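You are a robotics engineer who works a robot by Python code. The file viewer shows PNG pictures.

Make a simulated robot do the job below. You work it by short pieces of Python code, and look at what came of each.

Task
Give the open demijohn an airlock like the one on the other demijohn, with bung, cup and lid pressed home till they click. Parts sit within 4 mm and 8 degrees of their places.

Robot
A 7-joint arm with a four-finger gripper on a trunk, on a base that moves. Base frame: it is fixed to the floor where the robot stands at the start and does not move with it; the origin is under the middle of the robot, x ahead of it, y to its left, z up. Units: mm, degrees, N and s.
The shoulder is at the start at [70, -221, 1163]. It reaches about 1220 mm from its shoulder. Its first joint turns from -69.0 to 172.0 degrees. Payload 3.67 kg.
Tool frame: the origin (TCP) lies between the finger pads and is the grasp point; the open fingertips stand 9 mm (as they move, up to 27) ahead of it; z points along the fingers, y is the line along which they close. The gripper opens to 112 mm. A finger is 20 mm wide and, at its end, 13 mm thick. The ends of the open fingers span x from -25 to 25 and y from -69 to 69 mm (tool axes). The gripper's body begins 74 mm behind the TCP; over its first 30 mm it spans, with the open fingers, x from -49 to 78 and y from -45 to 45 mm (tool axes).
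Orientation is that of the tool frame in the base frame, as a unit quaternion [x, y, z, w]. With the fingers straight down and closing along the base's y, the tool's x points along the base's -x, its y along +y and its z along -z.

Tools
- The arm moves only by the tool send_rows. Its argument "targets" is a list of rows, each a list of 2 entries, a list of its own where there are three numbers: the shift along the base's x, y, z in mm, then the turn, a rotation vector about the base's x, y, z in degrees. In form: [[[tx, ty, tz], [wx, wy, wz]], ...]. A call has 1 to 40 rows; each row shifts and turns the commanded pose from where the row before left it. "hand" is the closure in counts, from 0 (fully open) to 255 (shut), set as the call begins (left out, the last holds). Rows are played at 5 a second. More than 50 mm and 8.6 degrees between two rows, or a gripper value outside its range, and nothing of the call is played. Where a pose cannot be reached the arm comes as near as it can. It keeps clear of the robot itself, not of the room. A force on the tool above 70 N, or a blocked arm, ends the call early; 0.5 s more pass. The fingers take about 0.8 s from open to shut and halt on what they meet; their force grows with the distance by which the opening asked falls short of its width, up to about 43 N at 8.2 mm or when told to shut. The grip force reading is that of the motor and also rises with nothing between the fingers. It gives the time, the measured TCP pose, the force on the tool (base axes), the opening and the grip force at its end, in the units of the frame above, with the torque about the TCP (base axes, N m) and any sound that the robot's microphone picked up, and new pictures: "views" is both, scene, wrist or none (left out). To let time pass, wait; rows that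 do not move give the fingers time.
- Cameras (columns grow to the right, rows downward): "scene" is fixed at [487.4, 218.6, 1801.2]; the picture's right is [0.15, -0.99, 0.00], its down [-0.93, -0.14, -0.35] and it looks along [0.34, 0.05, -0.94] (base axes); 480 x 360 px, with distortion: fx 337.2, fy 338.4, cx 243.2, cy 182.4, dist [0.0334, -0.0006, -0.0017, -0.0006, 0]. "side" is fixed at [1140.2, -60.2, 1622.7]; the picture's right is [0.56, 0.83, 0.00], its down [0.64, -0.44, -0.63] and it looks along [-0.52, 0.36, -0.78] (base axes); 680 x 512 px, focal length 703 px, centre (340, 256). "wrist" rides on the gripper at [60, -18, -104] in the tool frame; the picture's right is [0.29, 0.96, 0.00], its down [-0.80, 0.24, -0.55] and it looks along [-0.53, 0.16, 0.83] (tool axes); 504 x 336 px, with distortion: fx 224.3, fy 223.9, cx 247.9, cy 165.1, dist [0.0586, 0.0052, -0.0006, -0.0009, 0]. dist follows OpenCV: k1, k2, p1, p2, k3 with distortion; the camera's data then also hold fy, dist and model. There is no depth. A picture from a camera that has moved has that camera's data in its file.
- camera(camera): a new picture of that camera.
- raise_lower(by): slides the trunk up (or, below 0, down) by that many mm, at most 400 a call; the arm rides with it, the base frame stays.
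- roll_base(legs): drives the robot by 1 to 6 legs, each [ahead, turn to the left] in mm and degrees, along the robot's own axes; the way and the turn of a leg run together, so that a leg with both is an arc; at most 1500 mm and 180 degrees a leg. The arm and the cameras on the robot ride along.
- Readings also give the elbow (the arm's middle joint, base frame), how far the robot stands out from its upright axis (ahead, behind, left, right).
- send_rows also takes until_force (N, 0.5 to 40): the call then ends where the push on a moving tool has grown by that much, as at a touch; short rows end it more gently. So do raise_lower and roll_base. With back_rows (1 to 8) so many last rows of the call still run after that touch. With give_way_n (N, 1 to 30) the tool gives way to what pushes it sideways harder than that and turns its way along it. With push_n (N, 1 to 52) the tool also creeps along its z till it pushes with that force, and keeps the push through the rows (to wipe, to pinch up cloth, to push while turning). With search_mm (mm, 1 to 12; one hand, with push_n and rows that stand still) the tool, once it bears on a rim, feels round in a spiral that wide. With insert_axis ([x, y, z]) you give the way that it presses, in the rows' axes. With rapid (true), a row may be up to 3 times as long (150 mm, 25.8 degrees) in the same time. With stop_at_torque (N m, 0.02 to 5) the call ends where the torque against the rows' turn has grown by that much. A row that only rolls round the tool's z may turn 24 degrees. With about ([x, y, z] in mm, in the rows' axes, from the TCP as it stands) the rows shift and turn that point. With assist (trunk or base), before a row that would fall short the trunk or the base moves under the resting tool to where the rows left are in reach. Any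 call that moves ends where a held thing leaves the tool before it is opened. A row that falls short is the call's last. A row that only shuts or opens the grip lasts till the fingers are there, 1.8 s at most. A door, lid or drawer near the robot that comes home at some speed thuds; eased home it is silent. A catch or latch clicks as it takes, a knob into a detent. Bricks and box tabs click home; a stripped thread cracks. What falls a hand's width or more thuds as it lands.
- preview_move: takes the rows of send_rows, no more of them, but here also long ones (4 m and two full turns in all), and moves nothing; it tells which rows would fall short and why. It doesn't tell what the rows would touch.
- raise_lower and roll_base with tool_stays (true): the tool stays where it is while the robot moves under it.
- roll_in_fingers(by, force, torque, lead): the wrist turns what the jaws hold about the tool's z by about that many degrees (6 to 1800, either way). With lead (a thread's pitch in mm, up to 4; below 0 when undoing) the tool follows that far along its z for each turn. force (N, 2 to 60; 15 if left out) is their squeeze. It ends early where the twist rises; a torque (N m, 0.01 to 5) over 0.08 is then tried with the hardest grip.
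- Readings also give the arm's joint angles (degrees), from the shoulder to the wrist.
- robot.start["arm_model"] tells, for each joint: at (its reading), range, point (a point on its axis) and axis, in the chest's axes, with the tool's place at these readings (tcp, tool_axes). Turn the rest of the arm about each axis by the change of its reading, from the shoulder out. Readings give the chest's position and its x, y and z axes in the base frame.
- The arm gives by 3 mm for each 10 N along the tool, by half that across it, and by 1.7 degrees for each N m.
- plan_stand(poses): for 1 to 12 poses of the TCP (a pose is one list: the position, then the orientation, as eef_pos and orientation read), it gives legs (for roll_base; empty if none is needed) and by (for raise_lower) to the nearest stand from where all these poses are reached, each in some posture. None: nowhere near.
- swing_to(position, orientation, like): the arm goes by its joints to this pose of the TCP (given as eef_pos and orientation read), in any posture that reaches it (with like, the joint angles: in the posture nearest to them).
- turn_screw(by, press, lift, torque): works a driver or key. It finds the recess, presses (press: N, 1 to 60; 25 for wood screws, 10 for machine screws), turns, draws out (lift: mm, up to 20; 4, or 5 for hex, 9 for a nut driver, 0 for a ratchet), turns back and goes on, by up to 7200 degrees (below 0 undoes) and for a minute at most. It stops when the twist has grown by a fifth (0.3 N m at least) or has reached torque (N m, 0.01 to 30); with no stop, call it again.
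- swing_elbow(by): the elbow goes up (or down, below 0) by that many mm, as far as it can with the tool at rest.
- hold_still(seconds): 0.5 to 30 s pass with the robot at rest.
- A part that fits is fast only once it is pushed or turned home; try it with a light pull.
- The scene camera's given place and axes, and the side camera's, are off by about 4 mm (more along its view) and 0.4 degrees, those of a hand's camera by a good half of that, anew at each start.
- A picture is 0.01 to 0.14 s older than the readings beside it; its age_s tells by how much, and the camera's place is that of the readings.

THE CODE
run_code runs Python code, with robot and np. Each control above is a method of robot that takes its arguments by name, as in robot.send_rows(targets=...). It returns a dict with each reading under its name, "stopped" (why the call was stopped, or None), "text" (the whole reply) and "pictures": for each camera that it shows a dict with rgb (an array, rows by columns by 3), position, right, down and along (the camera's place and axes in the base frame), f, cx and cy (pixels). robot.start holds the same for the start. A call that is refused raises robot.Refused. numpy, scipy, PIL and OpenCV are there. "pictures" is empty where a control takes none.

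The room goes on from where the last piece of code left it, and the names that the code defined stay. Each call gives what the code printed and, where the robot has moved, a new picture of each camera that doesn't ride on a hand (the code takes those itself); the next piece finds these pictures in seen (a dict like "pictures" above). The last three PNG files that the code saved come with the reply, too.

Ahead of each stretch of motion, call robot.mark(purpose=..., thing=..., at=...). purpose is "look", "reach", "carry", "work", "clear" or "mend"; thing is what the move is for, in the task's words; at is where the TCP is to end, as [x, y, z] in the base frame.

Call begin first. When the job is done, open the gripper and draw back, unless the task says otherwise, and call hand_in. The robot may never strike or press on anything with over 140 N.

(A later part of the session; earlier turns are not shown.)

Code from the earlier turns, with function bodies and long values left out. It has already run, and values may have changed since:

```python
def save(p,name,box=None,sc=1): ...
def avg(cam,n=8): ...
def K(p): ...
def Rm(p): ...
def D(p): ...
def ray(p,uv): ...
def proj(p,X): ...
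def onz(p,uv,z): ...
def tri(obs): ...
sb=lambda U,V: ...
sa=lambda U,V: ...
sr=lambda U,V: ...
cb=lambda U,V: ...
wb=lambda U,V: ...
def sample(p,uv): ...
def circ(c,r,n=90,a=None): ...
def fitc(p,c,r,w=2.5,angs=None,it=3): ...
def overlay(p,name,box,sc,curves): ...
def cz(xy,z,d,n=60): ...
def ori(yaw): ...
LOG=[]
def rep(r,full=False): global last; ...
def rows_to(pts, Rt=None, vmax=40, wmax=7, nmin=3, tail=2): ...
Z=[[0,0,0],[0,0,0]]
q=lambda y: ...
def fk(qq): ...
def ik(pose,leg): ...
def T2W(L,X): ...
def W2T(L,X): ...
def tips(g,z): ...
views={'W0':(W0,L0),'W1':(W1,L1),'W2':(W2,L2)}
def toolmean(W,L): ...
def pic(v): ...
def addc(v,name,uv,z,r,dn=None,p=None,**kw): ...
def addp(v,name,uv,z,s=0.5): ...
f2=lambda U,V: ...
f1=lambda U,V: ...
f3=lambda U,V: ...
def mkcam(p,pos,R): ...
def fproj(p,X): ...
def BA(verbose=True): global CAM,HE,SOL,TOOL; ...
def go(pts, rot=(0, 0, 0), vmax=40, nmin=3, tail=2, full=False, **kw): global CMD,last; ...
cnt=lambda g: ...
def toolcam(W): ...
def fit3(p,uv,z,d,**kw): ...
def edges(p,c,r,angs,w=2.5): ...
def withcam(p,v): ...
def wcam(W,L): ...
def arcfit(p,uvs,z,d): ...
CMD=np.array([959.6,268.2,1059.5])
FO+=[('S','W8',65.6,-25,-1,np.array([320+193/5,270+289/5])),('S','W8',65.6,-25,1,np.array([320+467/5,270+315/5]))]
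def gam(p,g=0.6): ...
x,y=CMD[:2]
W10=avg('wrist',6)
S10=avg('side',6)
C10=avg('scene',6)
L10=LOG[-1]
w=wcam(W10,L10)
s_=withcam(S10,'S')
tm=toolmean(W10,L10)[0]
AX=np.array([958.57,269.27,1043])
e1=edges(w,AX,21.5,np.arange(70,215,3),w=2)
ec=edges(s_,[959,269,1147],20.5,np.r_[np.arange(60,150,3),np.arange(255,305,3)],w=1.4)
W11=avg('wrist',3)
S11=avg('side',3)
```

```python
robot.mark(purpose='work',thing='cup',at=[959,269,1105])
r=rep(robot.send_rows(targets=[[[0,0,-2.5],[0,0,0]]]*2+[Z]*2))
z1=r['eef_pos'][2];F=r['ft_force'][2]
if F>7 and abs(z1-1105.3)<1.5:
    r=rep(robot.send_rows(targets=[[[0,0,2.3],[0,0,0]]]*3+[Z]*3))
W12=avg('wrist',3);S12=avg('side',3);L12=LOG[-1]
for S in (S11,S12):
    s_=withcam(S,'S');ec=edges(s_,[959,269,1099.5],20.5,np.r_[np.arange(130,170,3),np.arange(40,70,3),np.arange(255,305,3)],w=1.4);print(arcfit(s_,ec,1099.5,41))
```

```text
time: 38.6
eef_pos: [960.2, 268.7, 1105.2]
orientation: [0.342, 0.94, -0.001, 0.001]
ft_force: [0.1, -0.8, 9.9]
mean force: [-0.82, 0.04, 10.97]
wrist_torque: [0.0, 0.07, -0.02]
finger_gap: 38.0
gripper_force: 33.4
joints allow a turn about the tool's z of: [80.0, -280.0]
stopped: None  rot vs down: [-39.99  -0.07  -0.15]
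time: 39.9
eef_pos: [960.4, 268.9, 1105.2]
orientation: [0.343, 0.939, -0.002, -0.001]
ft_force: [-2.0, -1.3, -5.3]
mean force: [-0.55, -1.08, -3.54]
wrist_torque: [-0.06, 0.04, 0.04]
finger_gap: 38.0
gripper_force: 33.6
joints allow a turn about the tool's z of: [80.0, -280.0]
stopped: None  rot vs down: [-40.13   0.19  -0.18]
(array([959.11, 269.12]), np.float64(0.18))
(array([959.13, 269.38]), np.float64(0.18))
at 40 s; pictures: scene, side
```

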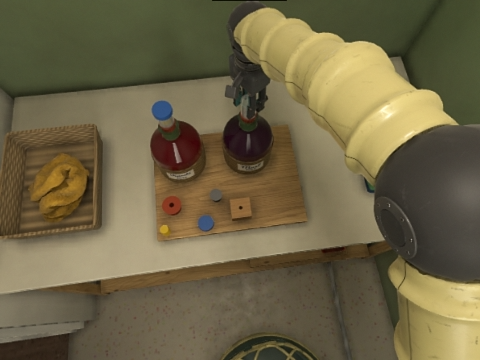

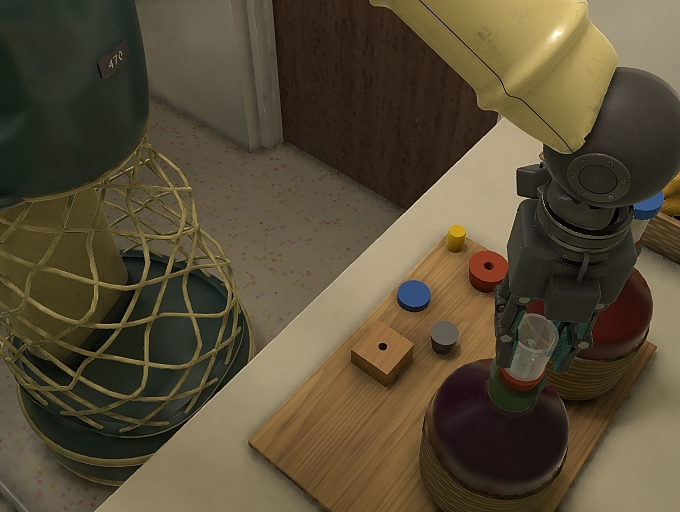

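```python
CMD=np.array([959.0,268.4,1106.3])
robot.mark(purpose='clear',thing='cup',at=[959,269,1150])
rep(robot.send_rows(targets=[Z]*2,hand=cnt(53)))
robot.mark(purpose='reach',thing='airlock bell',at=[669.8,472.1,847])
go([(959,268.4,1200),(930,280,1230),(720,400,1200),(669.3,471.8,1050),(669.3,471.8,950),(669.3,471.8,880)],vmax=44,full=True)
W13=avg('wrist',6);S13=avg('side',6);C13=avg('scene',6);L13=LOG[-1]
save(W13,'a.png',None,2.5)
save(S13,'b.png',(400,170,600,420),5)
```

```text
time: 41.5
eef_pos: [960.2, 268.5, 1105.6]
orientation: [0.343, 0.939, -0.001, 0.0]
ft_force: [-0.4, 0.3, 0.4]
mean force: [0.63, -0.16, -0.5]
wrist_torque: [0.02, 0.01, 0.02]
finger_gap: 53.0
gripper_force: 0.0
joints allow a turn about the tool's z of: [80.0, -280.0]
stopped: None  rot vs down: [-4.013e+01  4.000e-02 -1.100e-01]
time: 46.2
eef_pos: [670.2, 470.9, 880.7]
orientation: [0.343, 0.939, -0.001, 0.0]
ft_force: [-0.2, -0.2, 0.0]
mean force: [0.19, 0.06, -0.29]
wrist_torque: [-0.03, 0.0, 0.01]
finger_gap: 53.0
gripper_force: 0.1
joint angles: [134.5, -15.5, 21.7, 100.4, -9.6, -32.8, 105.7]
elbow: [544.4, 209.8, 1486.0]
joints allow a turn about the tool's z of: [0.0, -320.0]
trunk travel left (down, up): [-611.0, 229.0]
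robot x, y, heading: [125.1, 38.3, 31.7]
stands out: [762.0, 280.0, 300.0, 304.0]
chest position: [125.4, 35.3, 1163.5]
chest axes: [[0.852, 0.5235, -0.0002], [-0.5235, 0.852, 0.0002], [0.0002, -0.0001, 1.0]]
stopped: None  rot vs down: [-4.013e+01  4.000e-02 -1.100e-01]
CMD [669.3 471.8 880. ]
at 46 s; pictures: scene, side, a.png, b.png
```

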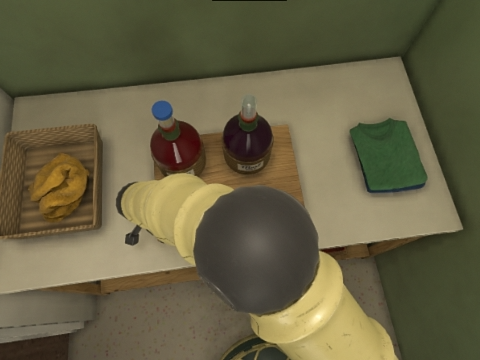

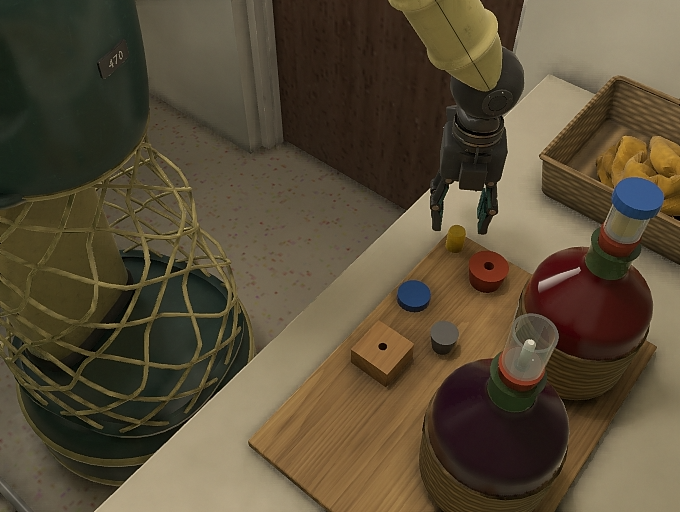

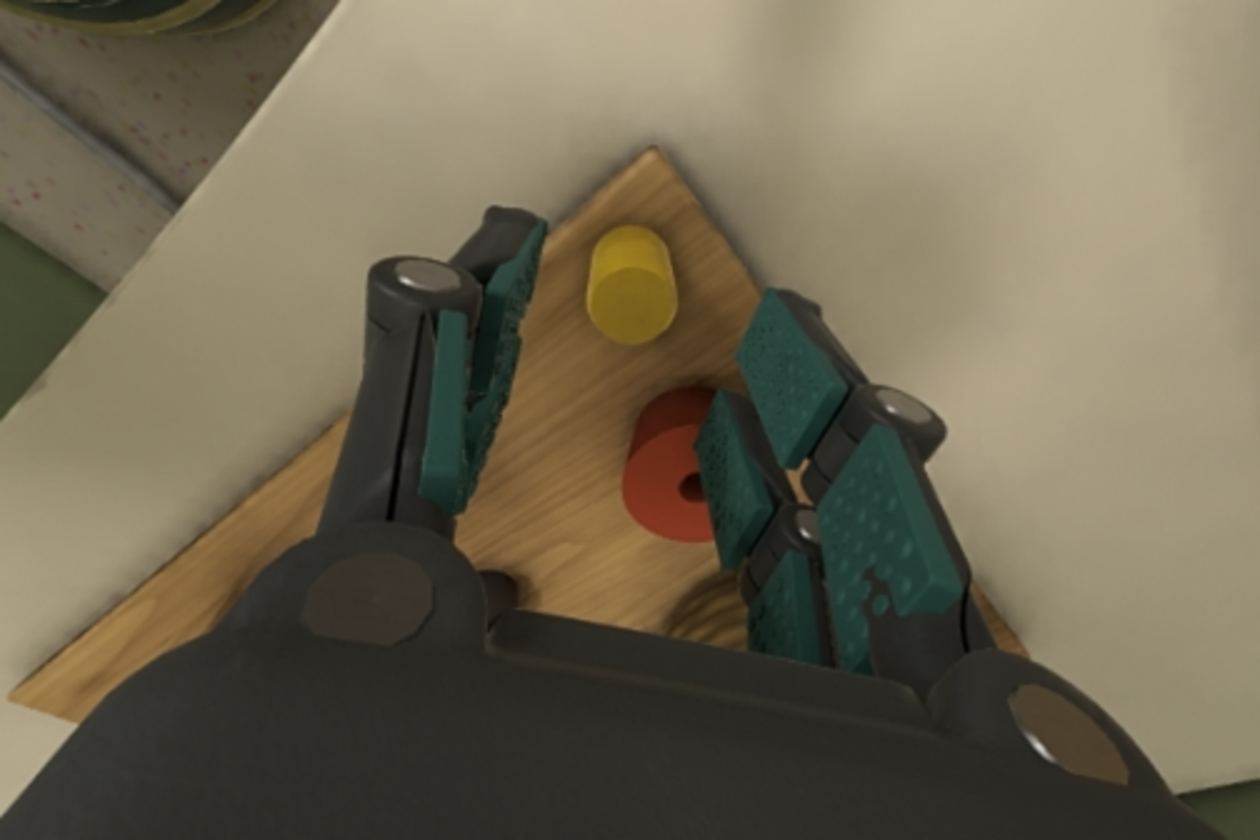

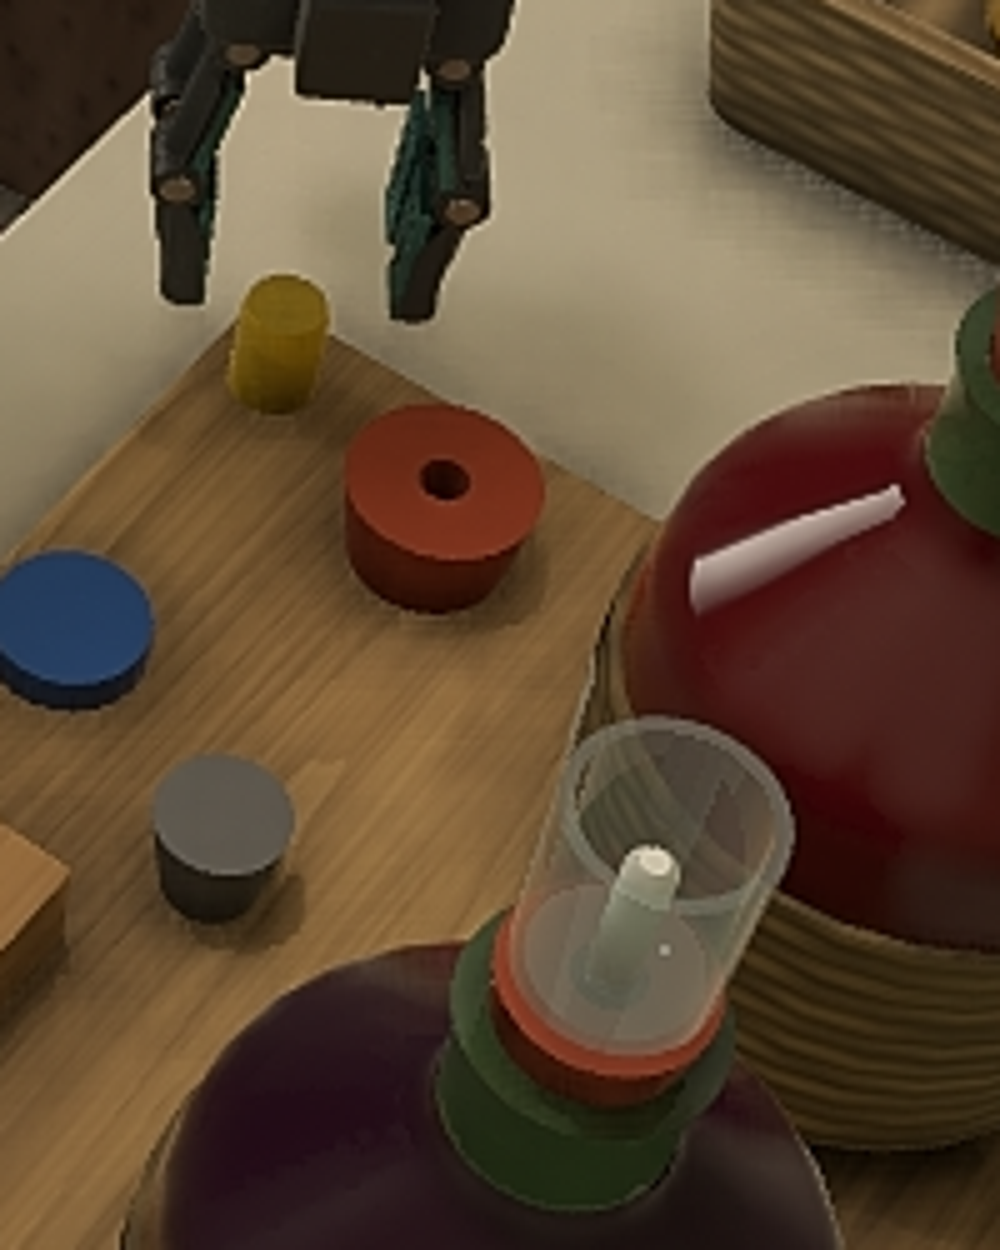

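```python
views['W13']=(W13,L13)
w=wcam(W13,L13)
print(addc('W13','bell',(633/2.5,306/2.5),829.6,12,p=w,w=1.2))
FO+=[('S','W13',53,-25,-1,np.array([400+204/5,170+302/5])),('S','W13',53,-25,1,np.array([400+390/5,170+318/5])),
('W13','W13',53,25,-1,np.array([548,221])/2.5),('W13','W13',53,25,1,np.array([767,286])/2.5),('W13','W13',53,5,1,np.array([735,356])/2.5),('W13','W13',53,-5,1,np.array([719,389])/2.5),('W13','W13',53,-25,1,np.array([693,446])/2.5)]
BA()
B=SOL['p_bell'];print(TOOL['W13'][0],B-TOOL['W13'][0])
w=withcam(W13,'W13');s_=withcam(S13,'S')
overlay(w,'a.png',(205,80,320,190),9,[cz(B,B[2],24),cz(B,B[2]-3,27),cz(B,B[2]-35.5,27),TOOL['W13'][0]+TOOL['W13'][1].apply(tips(53,SOL['t_53'][0]))])
for z in (1099,1100,1101):print(fitc(s_,[958.6,269.3,z],20.5,w=1.3))
```

```text
(array([670.4, 472.2, 829.6]), np.float64(24.37), np.float64(0.27))
S [ 0.16 -1.26 -0.28 -0.04 -0.04  0.02] +- [2.5 1.8 2.3 0.1 0.2 0.1]
C [ 0.01  0.32  0.32 -0.37 -0.28  0.13] +- [3.3 3.2 2.  0.2 0.2 0.1]
H [ 1.78 -2.85  1.8   0.05 -0.07  0.05] +- [0.3 0.3 0.7 0.1 0.1 0.1]
W0 [ 0.14  0.1  -0.13 -0.01 -0.01  0.01] +- [0.5 0.5 0.5 0.1 0.1 0.1]
W1 [ 0.05  0.19  0.01  0.03 -0.01 -0.01] +- [0.5 0.5 0.5 0.1 0.1 0.1]
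W2 [-0.23  0.17  0.    0.01  0.01  0.02] +- [0.4 0.4 0.5 0.1 0.1 0.1]
W8 [-0.02  0.33 -0.15 -0.01  0.01  0.  ] +- [0.4 0.4 0.5 0.1 0.1 0.1]
W13 [-0.48  0.2  -0.08 -0.    0.01  0.  ] +- [0.5 0.5 0.5 0.1 0.1 0.1]
p_bungS [791.5   94.75 828.27] +- [0.5 0.4 1. ]
p_bungL [745.27 467.59 826.82] +- [0.6 0.6 1.1]
p_grey [797.15 342.15 827.46] +- [0.5 0.5 1. ]
p_lid [711.71 359.53 806.04] +- [0.5 0.5 1. ]
p_bell [669.84 472.43 829.07] +- [0.5 0.5 1. ]
p_neck [ 958.51  270.1  1027.18] +- [0.7 0.8 1.4]
p_reflid [ 899.93  472.55 1105.36] +- [0.9 1.2 1.6]
p_pipe [768.06 261.58 866.3 ] +- [0.7 0.8 1.5]
p_blk1 [748.29 224.56 826.53] +- [0.7 0.6 1.2]
p_blk2 [805.57 240.53 826.74] +- [0.6 0.7 1.2]
p_blk3 [789.14 297.84 827.15] +- [0.6 0.6 1.3]
p_cuptop [768.73 261.09 883.42] +- [0.4 0.4 0.9]
d_bungS [43.05] +- [0.3]
d_bungL [55.35] +- [0.8]
d_grey [38.21] +- [0.3]
d_lid [47.05] +- [0.3]
d_bell [24.3] +- [0.2]
d_neck [54.12] +- [0.4]
d_cuptop [41.02] +- [0.3]
t_65.6 [23.85] +- [0.7]
t_112.3 [9.02] +- [0.6]
t_53 [25.64] +- [0.8]
rms 0.503138658253345 max 3.3934631124356796
[669.26974361 471.4601015  880.58077025] [  0.57226856   0.97320193 -51.51289158]
(array([ 959.22008266,  269.81837427, 1099.        ]), np.float64(20.62455930313352), np.float64(0.19557807768049074))
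(array([ 959.55661307,  269.18205178, 1100.        ]), np.float64(20.582125359334256), np.float64(0.19628477677914624))
(array([ 959.91046739,  268.53757569, 1101.        ]), np.float64(20.54142747673831), np.float64(0.1884938382753365))
at 46 s; pictures: a.png
```

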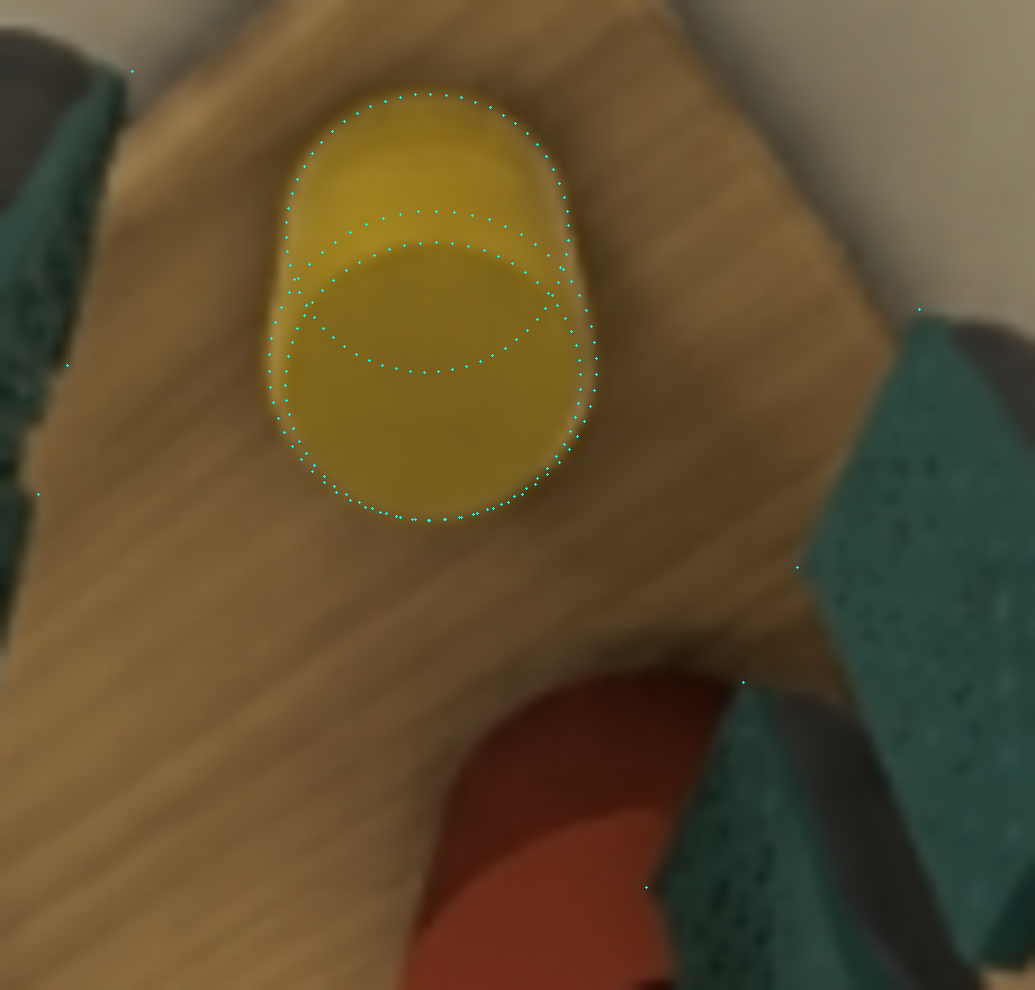

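```python
robot.mark(purpose='reach',thing='airlock bell',at=[669.8,472.4,846])
t=CMD+[0.57,0.97,0]
go([t+[0,0,-15],t+[0,0,-34.7]],vmax=14,tail=1)
rep(robot.send_rows(targets=[Z]*3,hand=cnt(19)))
W14=avg('wrist',5);S14=avg('side',3);L14=LOG[-1]
tc=toolcam(W14);bh=fit3(tc,proj(tc,[0,0,-17])[0],-17,24.2,w=1.0);print(bh)
overlay(tc,'a.png',(190,70,320,190),8,[cz(bh[0],bh[0][2],24),cz(bh[0],bh[0][2]-35.5,27)])
```

```text
time: 48.3
eef_pos: [670.8, 473.1, 846.3]
orientation: [0.343, 0.939, -0.001, 0.0]
ft_force: [0.1, 0.1, 0.3]
wrist_torque: [0.04, 0.01, 0.01]
finger_gap: 53.0
gripper_force: 0.1
joints allow a turn about the tool's z of: [0.0, -320.0]
stopped: None  rot vs down: [-4.013e+01  4.000e-02 -1.100e-01]
CMD [669.9 472.8 845.3]
time: 49.5
eef_pos: [668.7, 472.6, 846.4]
orientation: [0.343, 0.939, -0.001, -0.001]
ft_force: [-0.4, -0.1, 0.2]
mean force: [-0.23, -0.18, 0.4]
wrist_torque: [0.01, -0.01, -0.04]
finger_gap: 24.8
gripper_force: 20.7
joints allow a turn about the tool's z of: [0.0, -320.0]
stopped: None  rot vs down: [-40.13   0.15  -0.07]
(array([  0.92,   0.05, -17.89]), array([  0.46,   0.22, -17.  ]), np.float64(24.02), np.float64(0.26))
at 50 s; pictures: scene, side, a.png
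```

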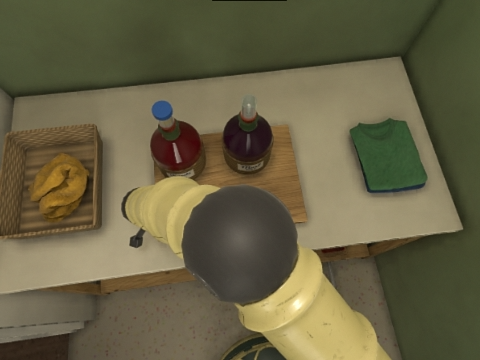

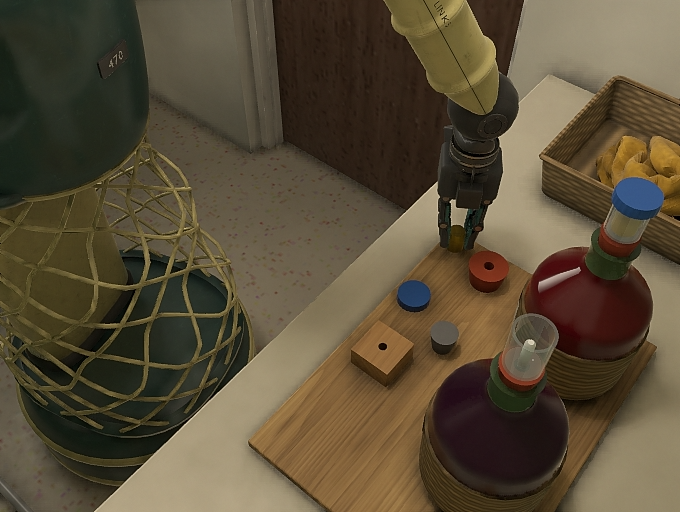

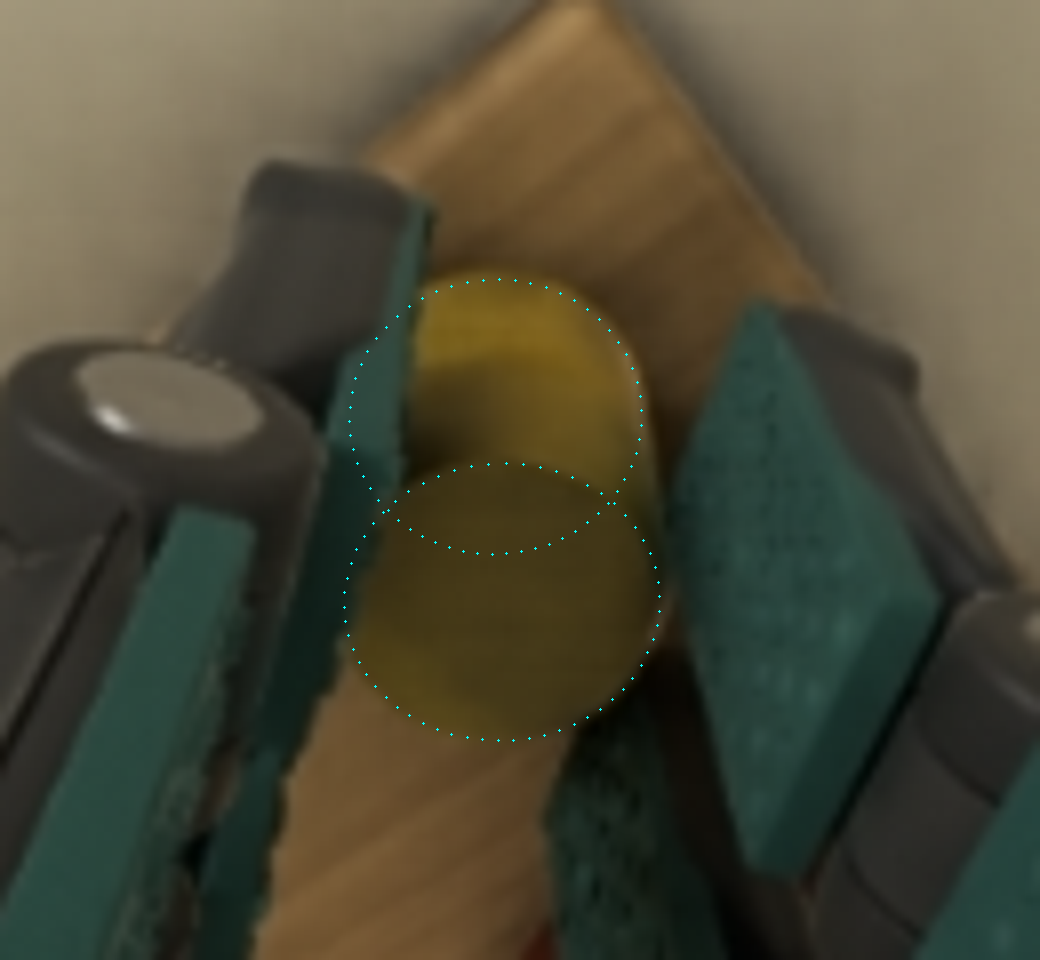

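```python
robot.mark(purpose='carry',thing='airlock bell',at=[959,269,1129])
x,y=CMD[:2]
go([(x,y,980),(x,y,1120),(740,380,1230),(900,290,1230),(958.8,268.4,1215),(958.8,268.4,1165)],vmax=44,full=True)
W15=avg('wrist',6);S15=avg('side',6);L15=LOG[-1]
w=wcam(W15,L15);s_=withcam(S15,'S');tm=toolmean(W15,L15)[0];print('tool',tm.round(2))
CT=np.array([959.4,269.5,1099.5]);ARC0=CT
e1=edges(w,CT,20.5,np.arange(70,200,3),w=1.5);print('cup by wrist',arcfit(w,e1,1099.5,41))
overlay(gam(s_,.9),'a.png',(490,270,590,395),9,[cz(CT,1099.5,41),cz(CT,tm[2]-17,24),cz(CT,tm[2]-52.5,27)])
overlay(gam(w,.9),'b.png',(195,60,310,180),9,[cz(tm,1099.5,41),cz(tm,tm[2]-17,24),cz(tm,tm[2]-52.5,27)])
```

```text
time: 54.4
eef_pos: [959.3, 268.3, 1165.8]
orientation: [0.343, 0.939, -0.001, -0.001]
ft_force: [-1.1, -0.5, 0.7]
mean force: [0.36, -0.12, -0.35]
wrist_torque: [0.03, -0.05, 0.02]
finger_gap: 24.8
gripper_force: 21.3
joint angles: [145.2, 11.7, 12.5, 83.6, -18.5, -64.7, 83.7]
elbow: [626.9, -30.9, 1561.1]
joints allow a turn about the tool's z of: [120.0, -280.0]
trunk travel left (down, up): [-611.0, 229.0]
robot x, y, heading: [125.1, 38.3, 31.7]
stands out: [890.0, 280.0, 300.0, 396.0]
chest position: [125.3, 35.1, 1163.5]
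chest axes: [[0.852, 0.5235, 0.0], [-0.5235, 0.852, 0.0002], [0.0001, -0.0002, 1.0]]
stopped: None  rot vs down: [-40.13   0.15  -0.07]
CMD [ 958.8  268.4 1165. ]
tool [ 958.28  268.28 1165.68]
cup by wrist (array([959.17, 269.11]), np.float64(0.15))
at 54 s; pictures: scene, side, a.png, b.png
```

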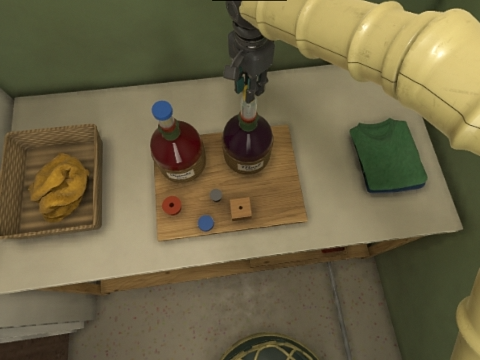

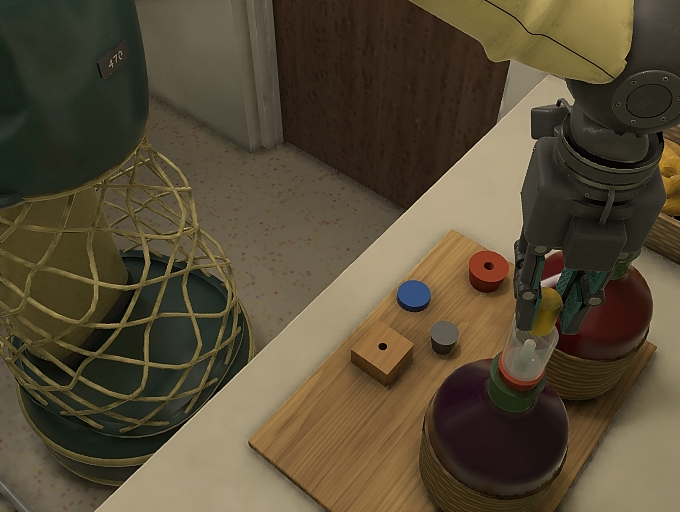

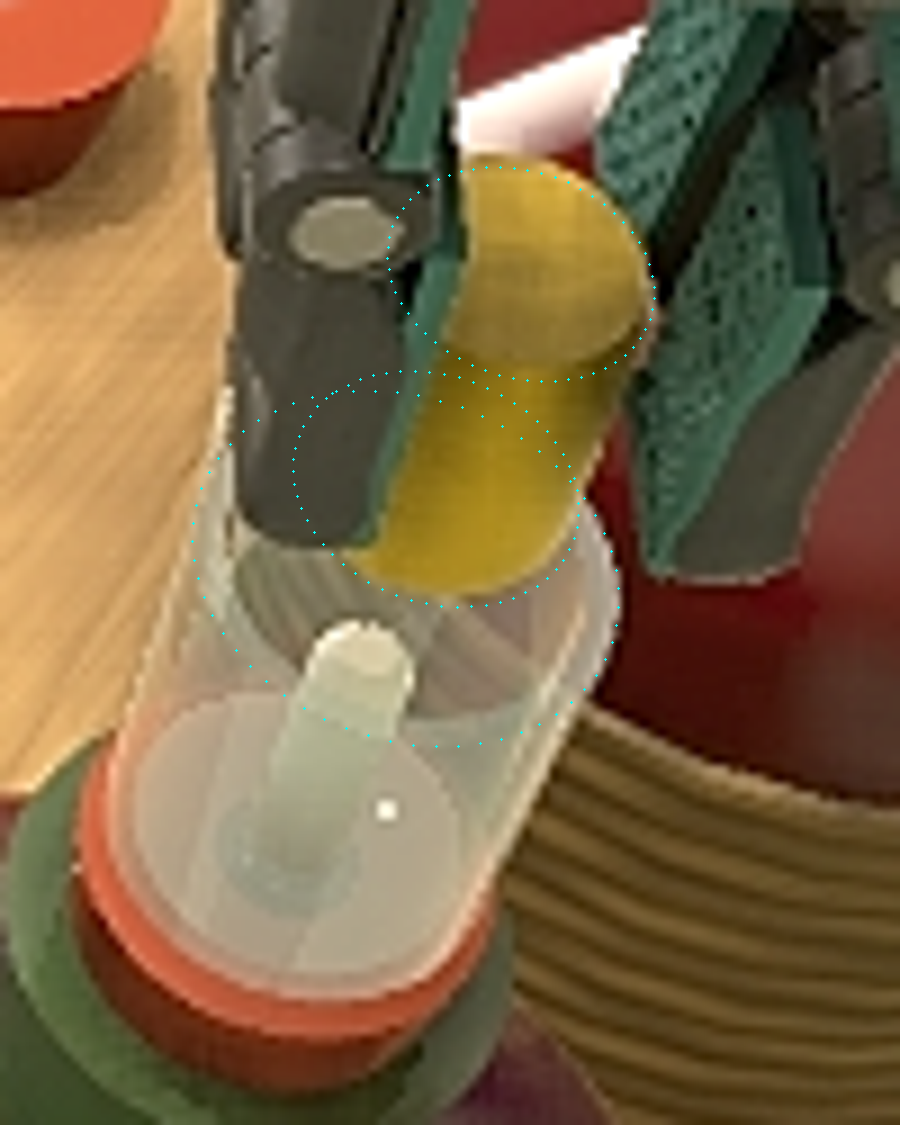

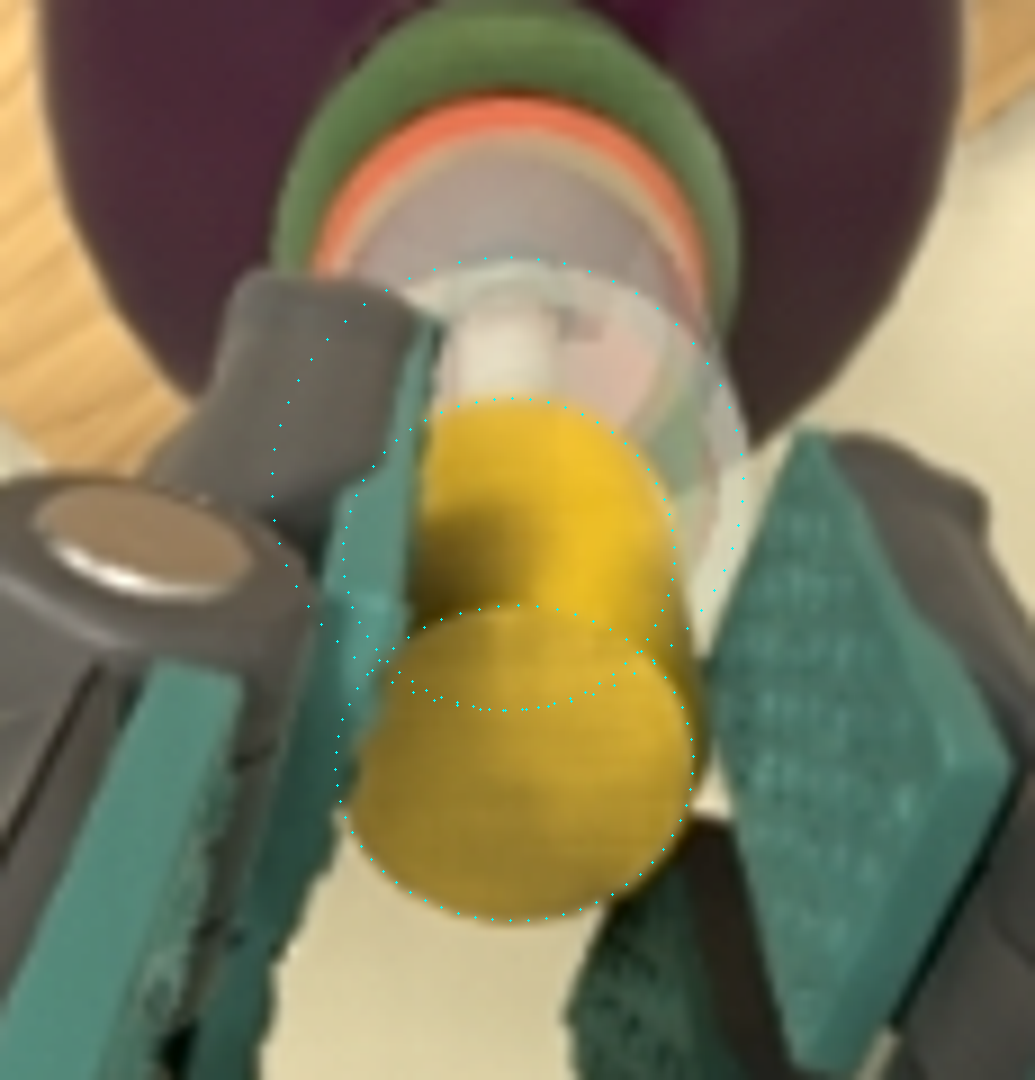

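```python
dz=[2,4,5,5,5,5,4,3.5,2.5,1.5]
rows=[[[0.4 if i<2 else 0,0.05 if i<2 else 0,-d],[0,0,0]] for i,d in enumerate(dz)]
r=rep(robot.send_rows(targets=rows+[Z],until_force=5))
CMD=CMD+[0.8,0.1,-sum(dz)]
W16=avg('wrist',3);S16=avg('side',3);L16=LOG[-1]
save(gam(W16,.9),'a.png',(195,60,310,180),7)
save(gam(S16,.9),'b.png',(485,280,590,400),7)
```

```text
time: 56.8
eef_pos: [961.3, 267.8, 1128.5]
orientation: [0.343, 0.939, -0.002, -0.001]
ft_force: [-0.3, 0.1, -0.1]
wrist_torque: [-0.01, 0.03, 0.0]
finger_gap: 24.8
gripper_force: 21.0
joints allow a turn about the tool's z of: [120.0, -280.0]
stopped: None  rot vs down: [-40.13   0.19  -0.18]
at 57 s; pictures: scene, side, a.png, b.png
```

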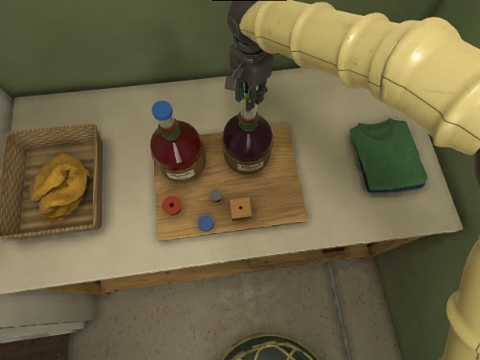

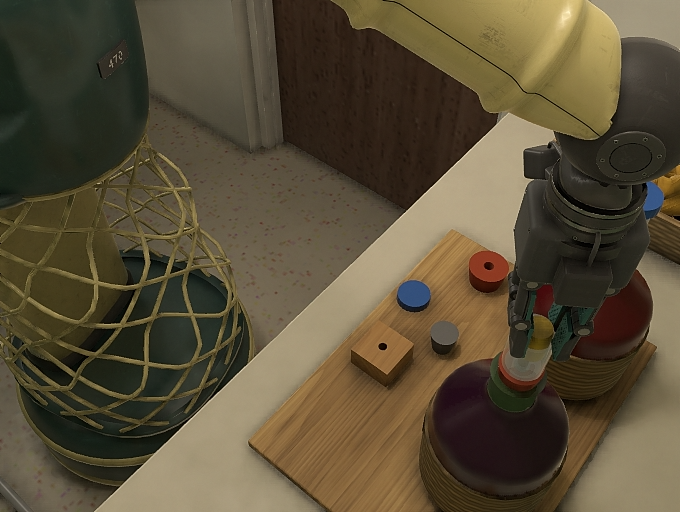

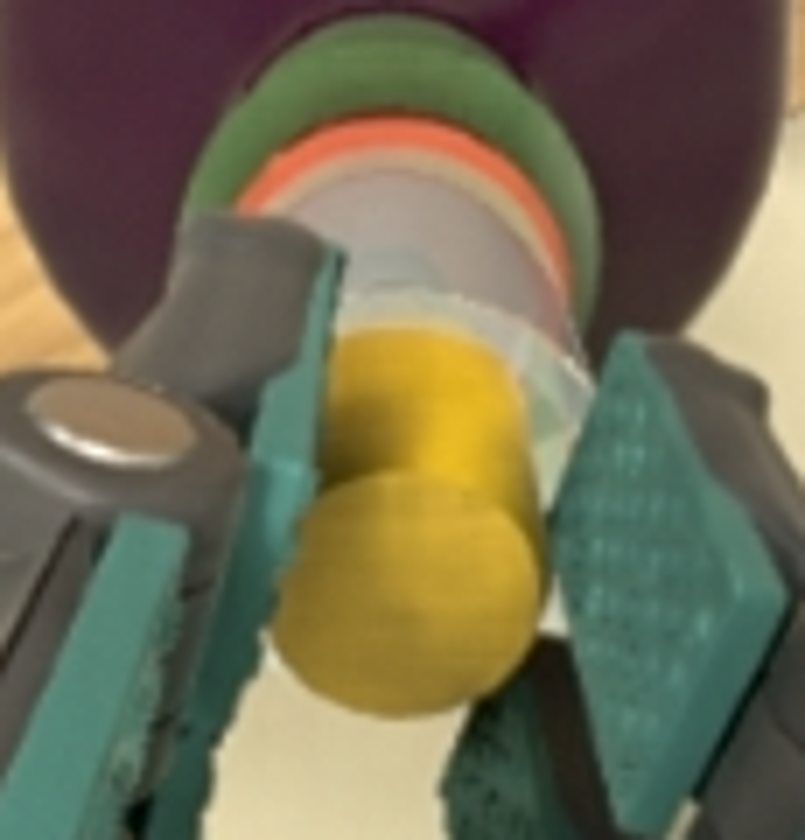

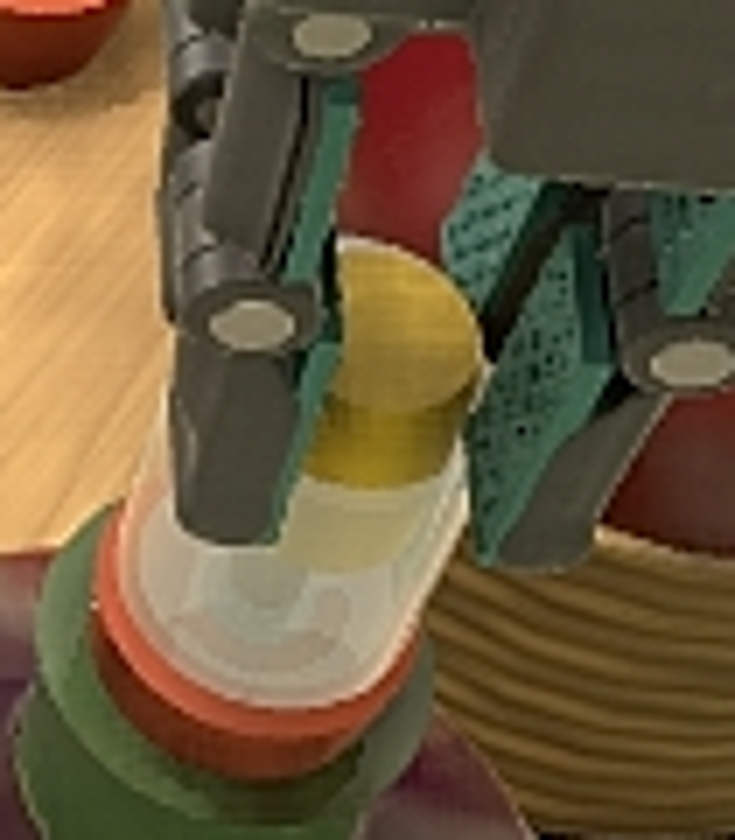

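```python
robot.mark(purpose='clear',thing='airlock bell',at=[959,269,1160])
rep(robot.send_rows(targets=[Z]*2,hand=105))
W17=avg('wrist',5);S17=avg('side',5);L17=LOG[-1]
w=wcam(W17,L17);s_=withcam(S17,'S')
overlay(gam(w,.9),'a.png',(195,60,310,180),8,[cz(CT,1099.5,41),cz(CT,1087,24)])
overlay(gam(s_,.9),'b.png',(485,290,590,400),9,[cz(CT,1099.5,41),cz(CT,1087,24),cz(CT,1051.5,27)])
```

```text
time: 57.8
eef_pos: [962.0, 268.8, 1127.1]
orientation: [0.343, 0.939, -0.001, -0.001]
ft_force: [0.2, 0.0, -0.2]
mean force: [-0.15, 0.0, 0.28]
wrist_torque: [-0.01, 0.03, 0.03]
finger_gap: 66.3
gripper_force: 0.0
joints allow a turn about the tool's z of: [120.0, -280.0]
stopped: None  rot vs down: [-40.13   0.15  -0.07]
at 59 s; pictures: scene, side, a.png, b.png
```

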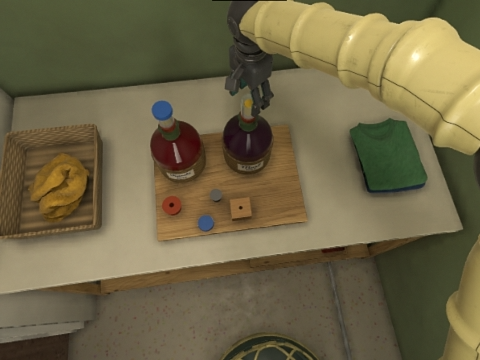

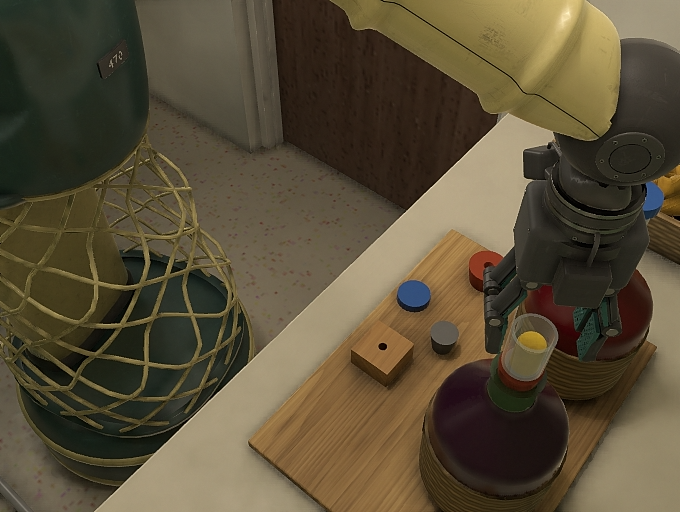

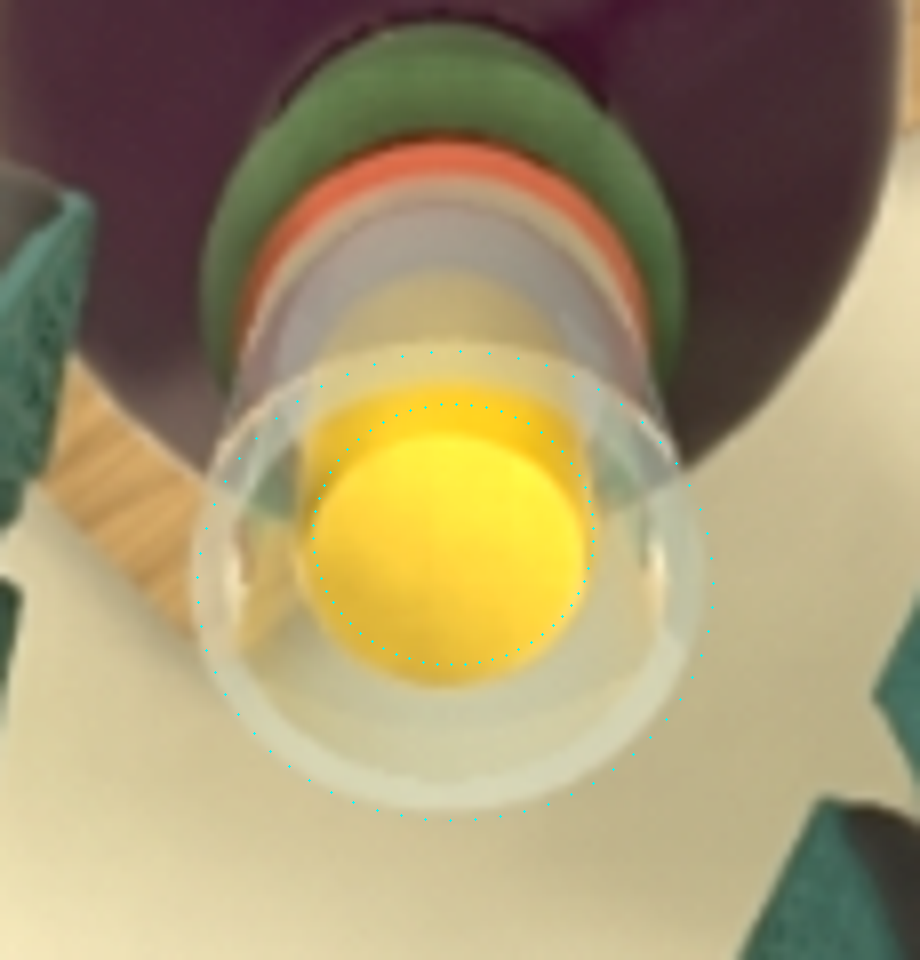

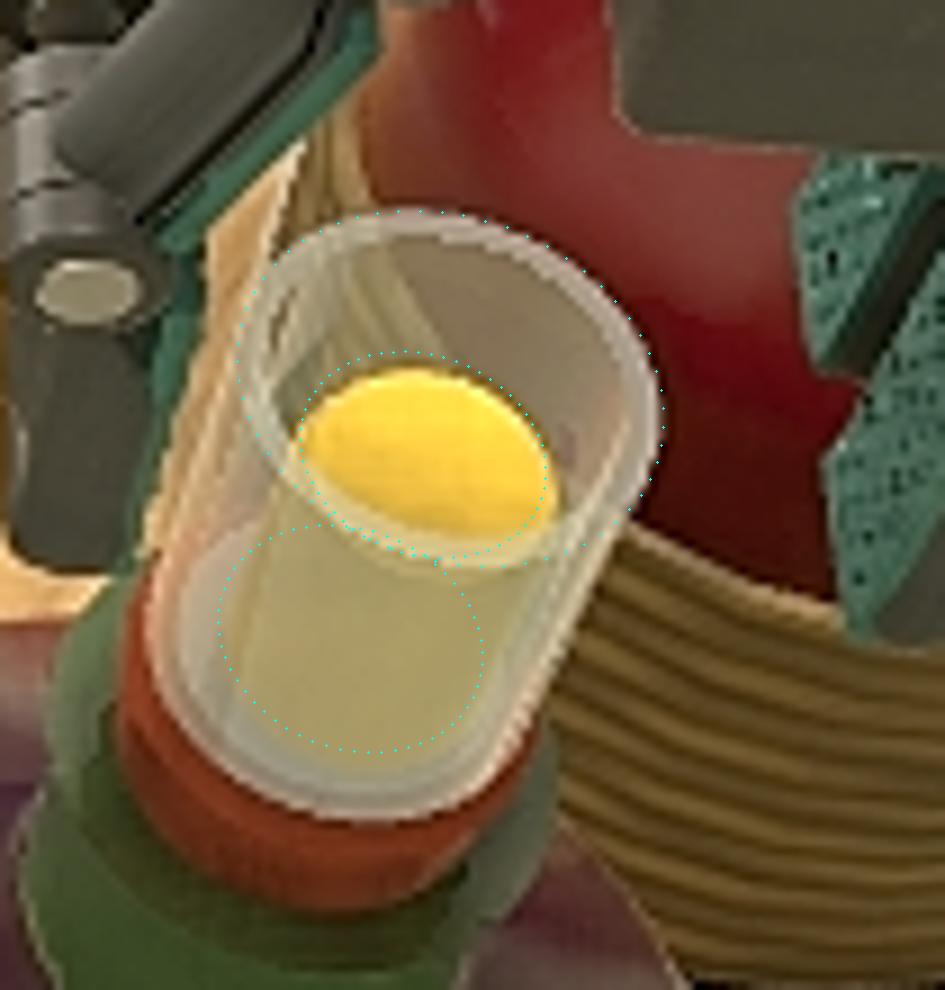

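```python
cw=fitc(w,CT,20.5,w=1.4);cs=fitc(s_,CT,20.5,w=1.3);print(cw,cs)
w2=dict(w);w2['position']=w['position']+(cs[0]-cw[0])
bw=fitc(w2,onz(w2,(195+447/8,60+561/8),1087),12.1,w=1.0);print('bell top wrist',bw)
ARC0=np.array([961.4,268,1087]);eb=edges(s_,ARC0,12.1,np.arange(20,200,4),w=1.0)
for z in (1086,1087,1088): print(z,'side',arcfit(s_,eb,z,24.2),'wrist',onz(w2,proj(w2,bw[0])[0],z).round(2))
e1=edges(w2,[961.4,268,1051.5],13.5,np.arange(110,210,4),w=1.5);e2=edges(s_,[961.4,268,1051.5],13.5,np.arange(230,350,4),w=1.3)
for z in (1050.5,1051.5,1052.5): print(z,arcfit(w2,e1,z,27),arcfit(s_,e2,z,27))
print('neck',SOL['p_neck'])
```

```text
(array([ 958.20111872,  269.27398975, 1099.5       ]), np.float64(20.543193536326406), np.float64(0.14811997381976028)) (array([ 959.15711291,  269.15678017, 1099.5       ]), np.float64(20.5880650254528), np.float64(0.15166405364619706))
bell top wrist (array([ 962.35747864,  267.8293493 , 1087.        ]), np.float64(11.865155479916327), np.float64(0.06912479532458615))
1086 side (array([961.21, 269.  ]), np.float64(0.12)) wrist [ 962.79  267.65 1086.  ]
1087 side (array([961.55, 268.36]), np.float64(0.12)) wrist [ 962.36  267.83 1087.  ]
1088 side (array([961.89, 267.72]), np.float64(0.12)) wrist [ 961.93  268.   1088.  ]
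1050.5 (array([961.49, 268.21]), np.float64(0.06)) (array([961.02, 268.75]), np.float64(0.15))
1051.5 (array([961.23, 268.31]), np.float64(0.06)) (array([961.32, 268.19]), np.float64(0.14))
1052.5 (array([960.97, 268.42]), np.float64(0.06)) (array([961.63, 267.64]), np.float64(0.14))
neck [ 958.50698584  270.09990477 1027.17543835]
at 59 s; pictures: none, as the robot has not moved
```

```python
robot.mark(purpose='reach',thing='lid',at=[711.7,359.5,822])
x,y=CMD[:2]
go([(x,y,1185),(900,285,1205),(730,350,1180),(711.4,359.6,1030),(711.4,359.6,930),(711.4,359.6,855)],vmax=44,full=True)
W18=avg('wrist',6);S18=avg('side',6);L18=LOG[-1]
views['W18']=(W18,L18);w=wcam(W18,L18)
print(addc('W18','lid',proj(w,SOL['p_lid'])[0],806,23.5,p=w,w=1.8))
BA(False);B=SOL['p_lid'];print(B,SOL['d_lid'],TOOL['W18'][0],B-TOOL['W18'][0],SOL['t_53'])
overlay(withcam(W18,'W18'),'a.png',(170,60,350,190),7,[cz(B,B[2],47),cz(B,B[2]-13,47.5)])
```

```text
time: 62.8
eef_pos: [712.0, 360.2, 854.3]
orientation: [0.343, 0.939, -0.002, -0.001]
ft_force: [-0.1, -0.2, 0.6]
mean force: [-0.04, 0.23, 0.28]
wrist_torque: [-0.02, -0.01, 0.02]
finger_gap: 66.3
gripper_force: 0.1
joint angles: [134.3, -7.8, 16.1, 109.9, -14.7, -25.1, 101.8]
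elbow: [593.0, 158.5, 1496.6]
joints allow a turn about the tool's z of: [50.0, -320.0]
trunk travel left (down, up): [-611.0, 229.0]
robot x, y, heading: [125.1, 38.3, 31.7]
stands out: [738.0, 280.0, 300.0, 300.0]
chest position: [126.4, 34.4, 1162.6]
chest axes: [[0.852, 0.5235, -0.0002], [-0.5235, 0.852, 0.0001], [0.0002, 0.0, 1.0]]
stopped: None  rot vs down: [-40.13   0.19  -0.18]
CMD [711.4 359.6 855. ]
(array([712.1, 359.2, 806. ]), np.float64(47.41), np.float64(0.11))
rms 0.40937450739224396 max 1.5122676419426853
[711.79389522 359.44635752 806.34144984] [47.12969431] [711.71762    359.48532353 854.55774538] [ 7.62752200e-02 -3.89660092e-02 -4.82162955e+01] [25.66877117]
at 63 s; pictures: scene, side, a.png
```

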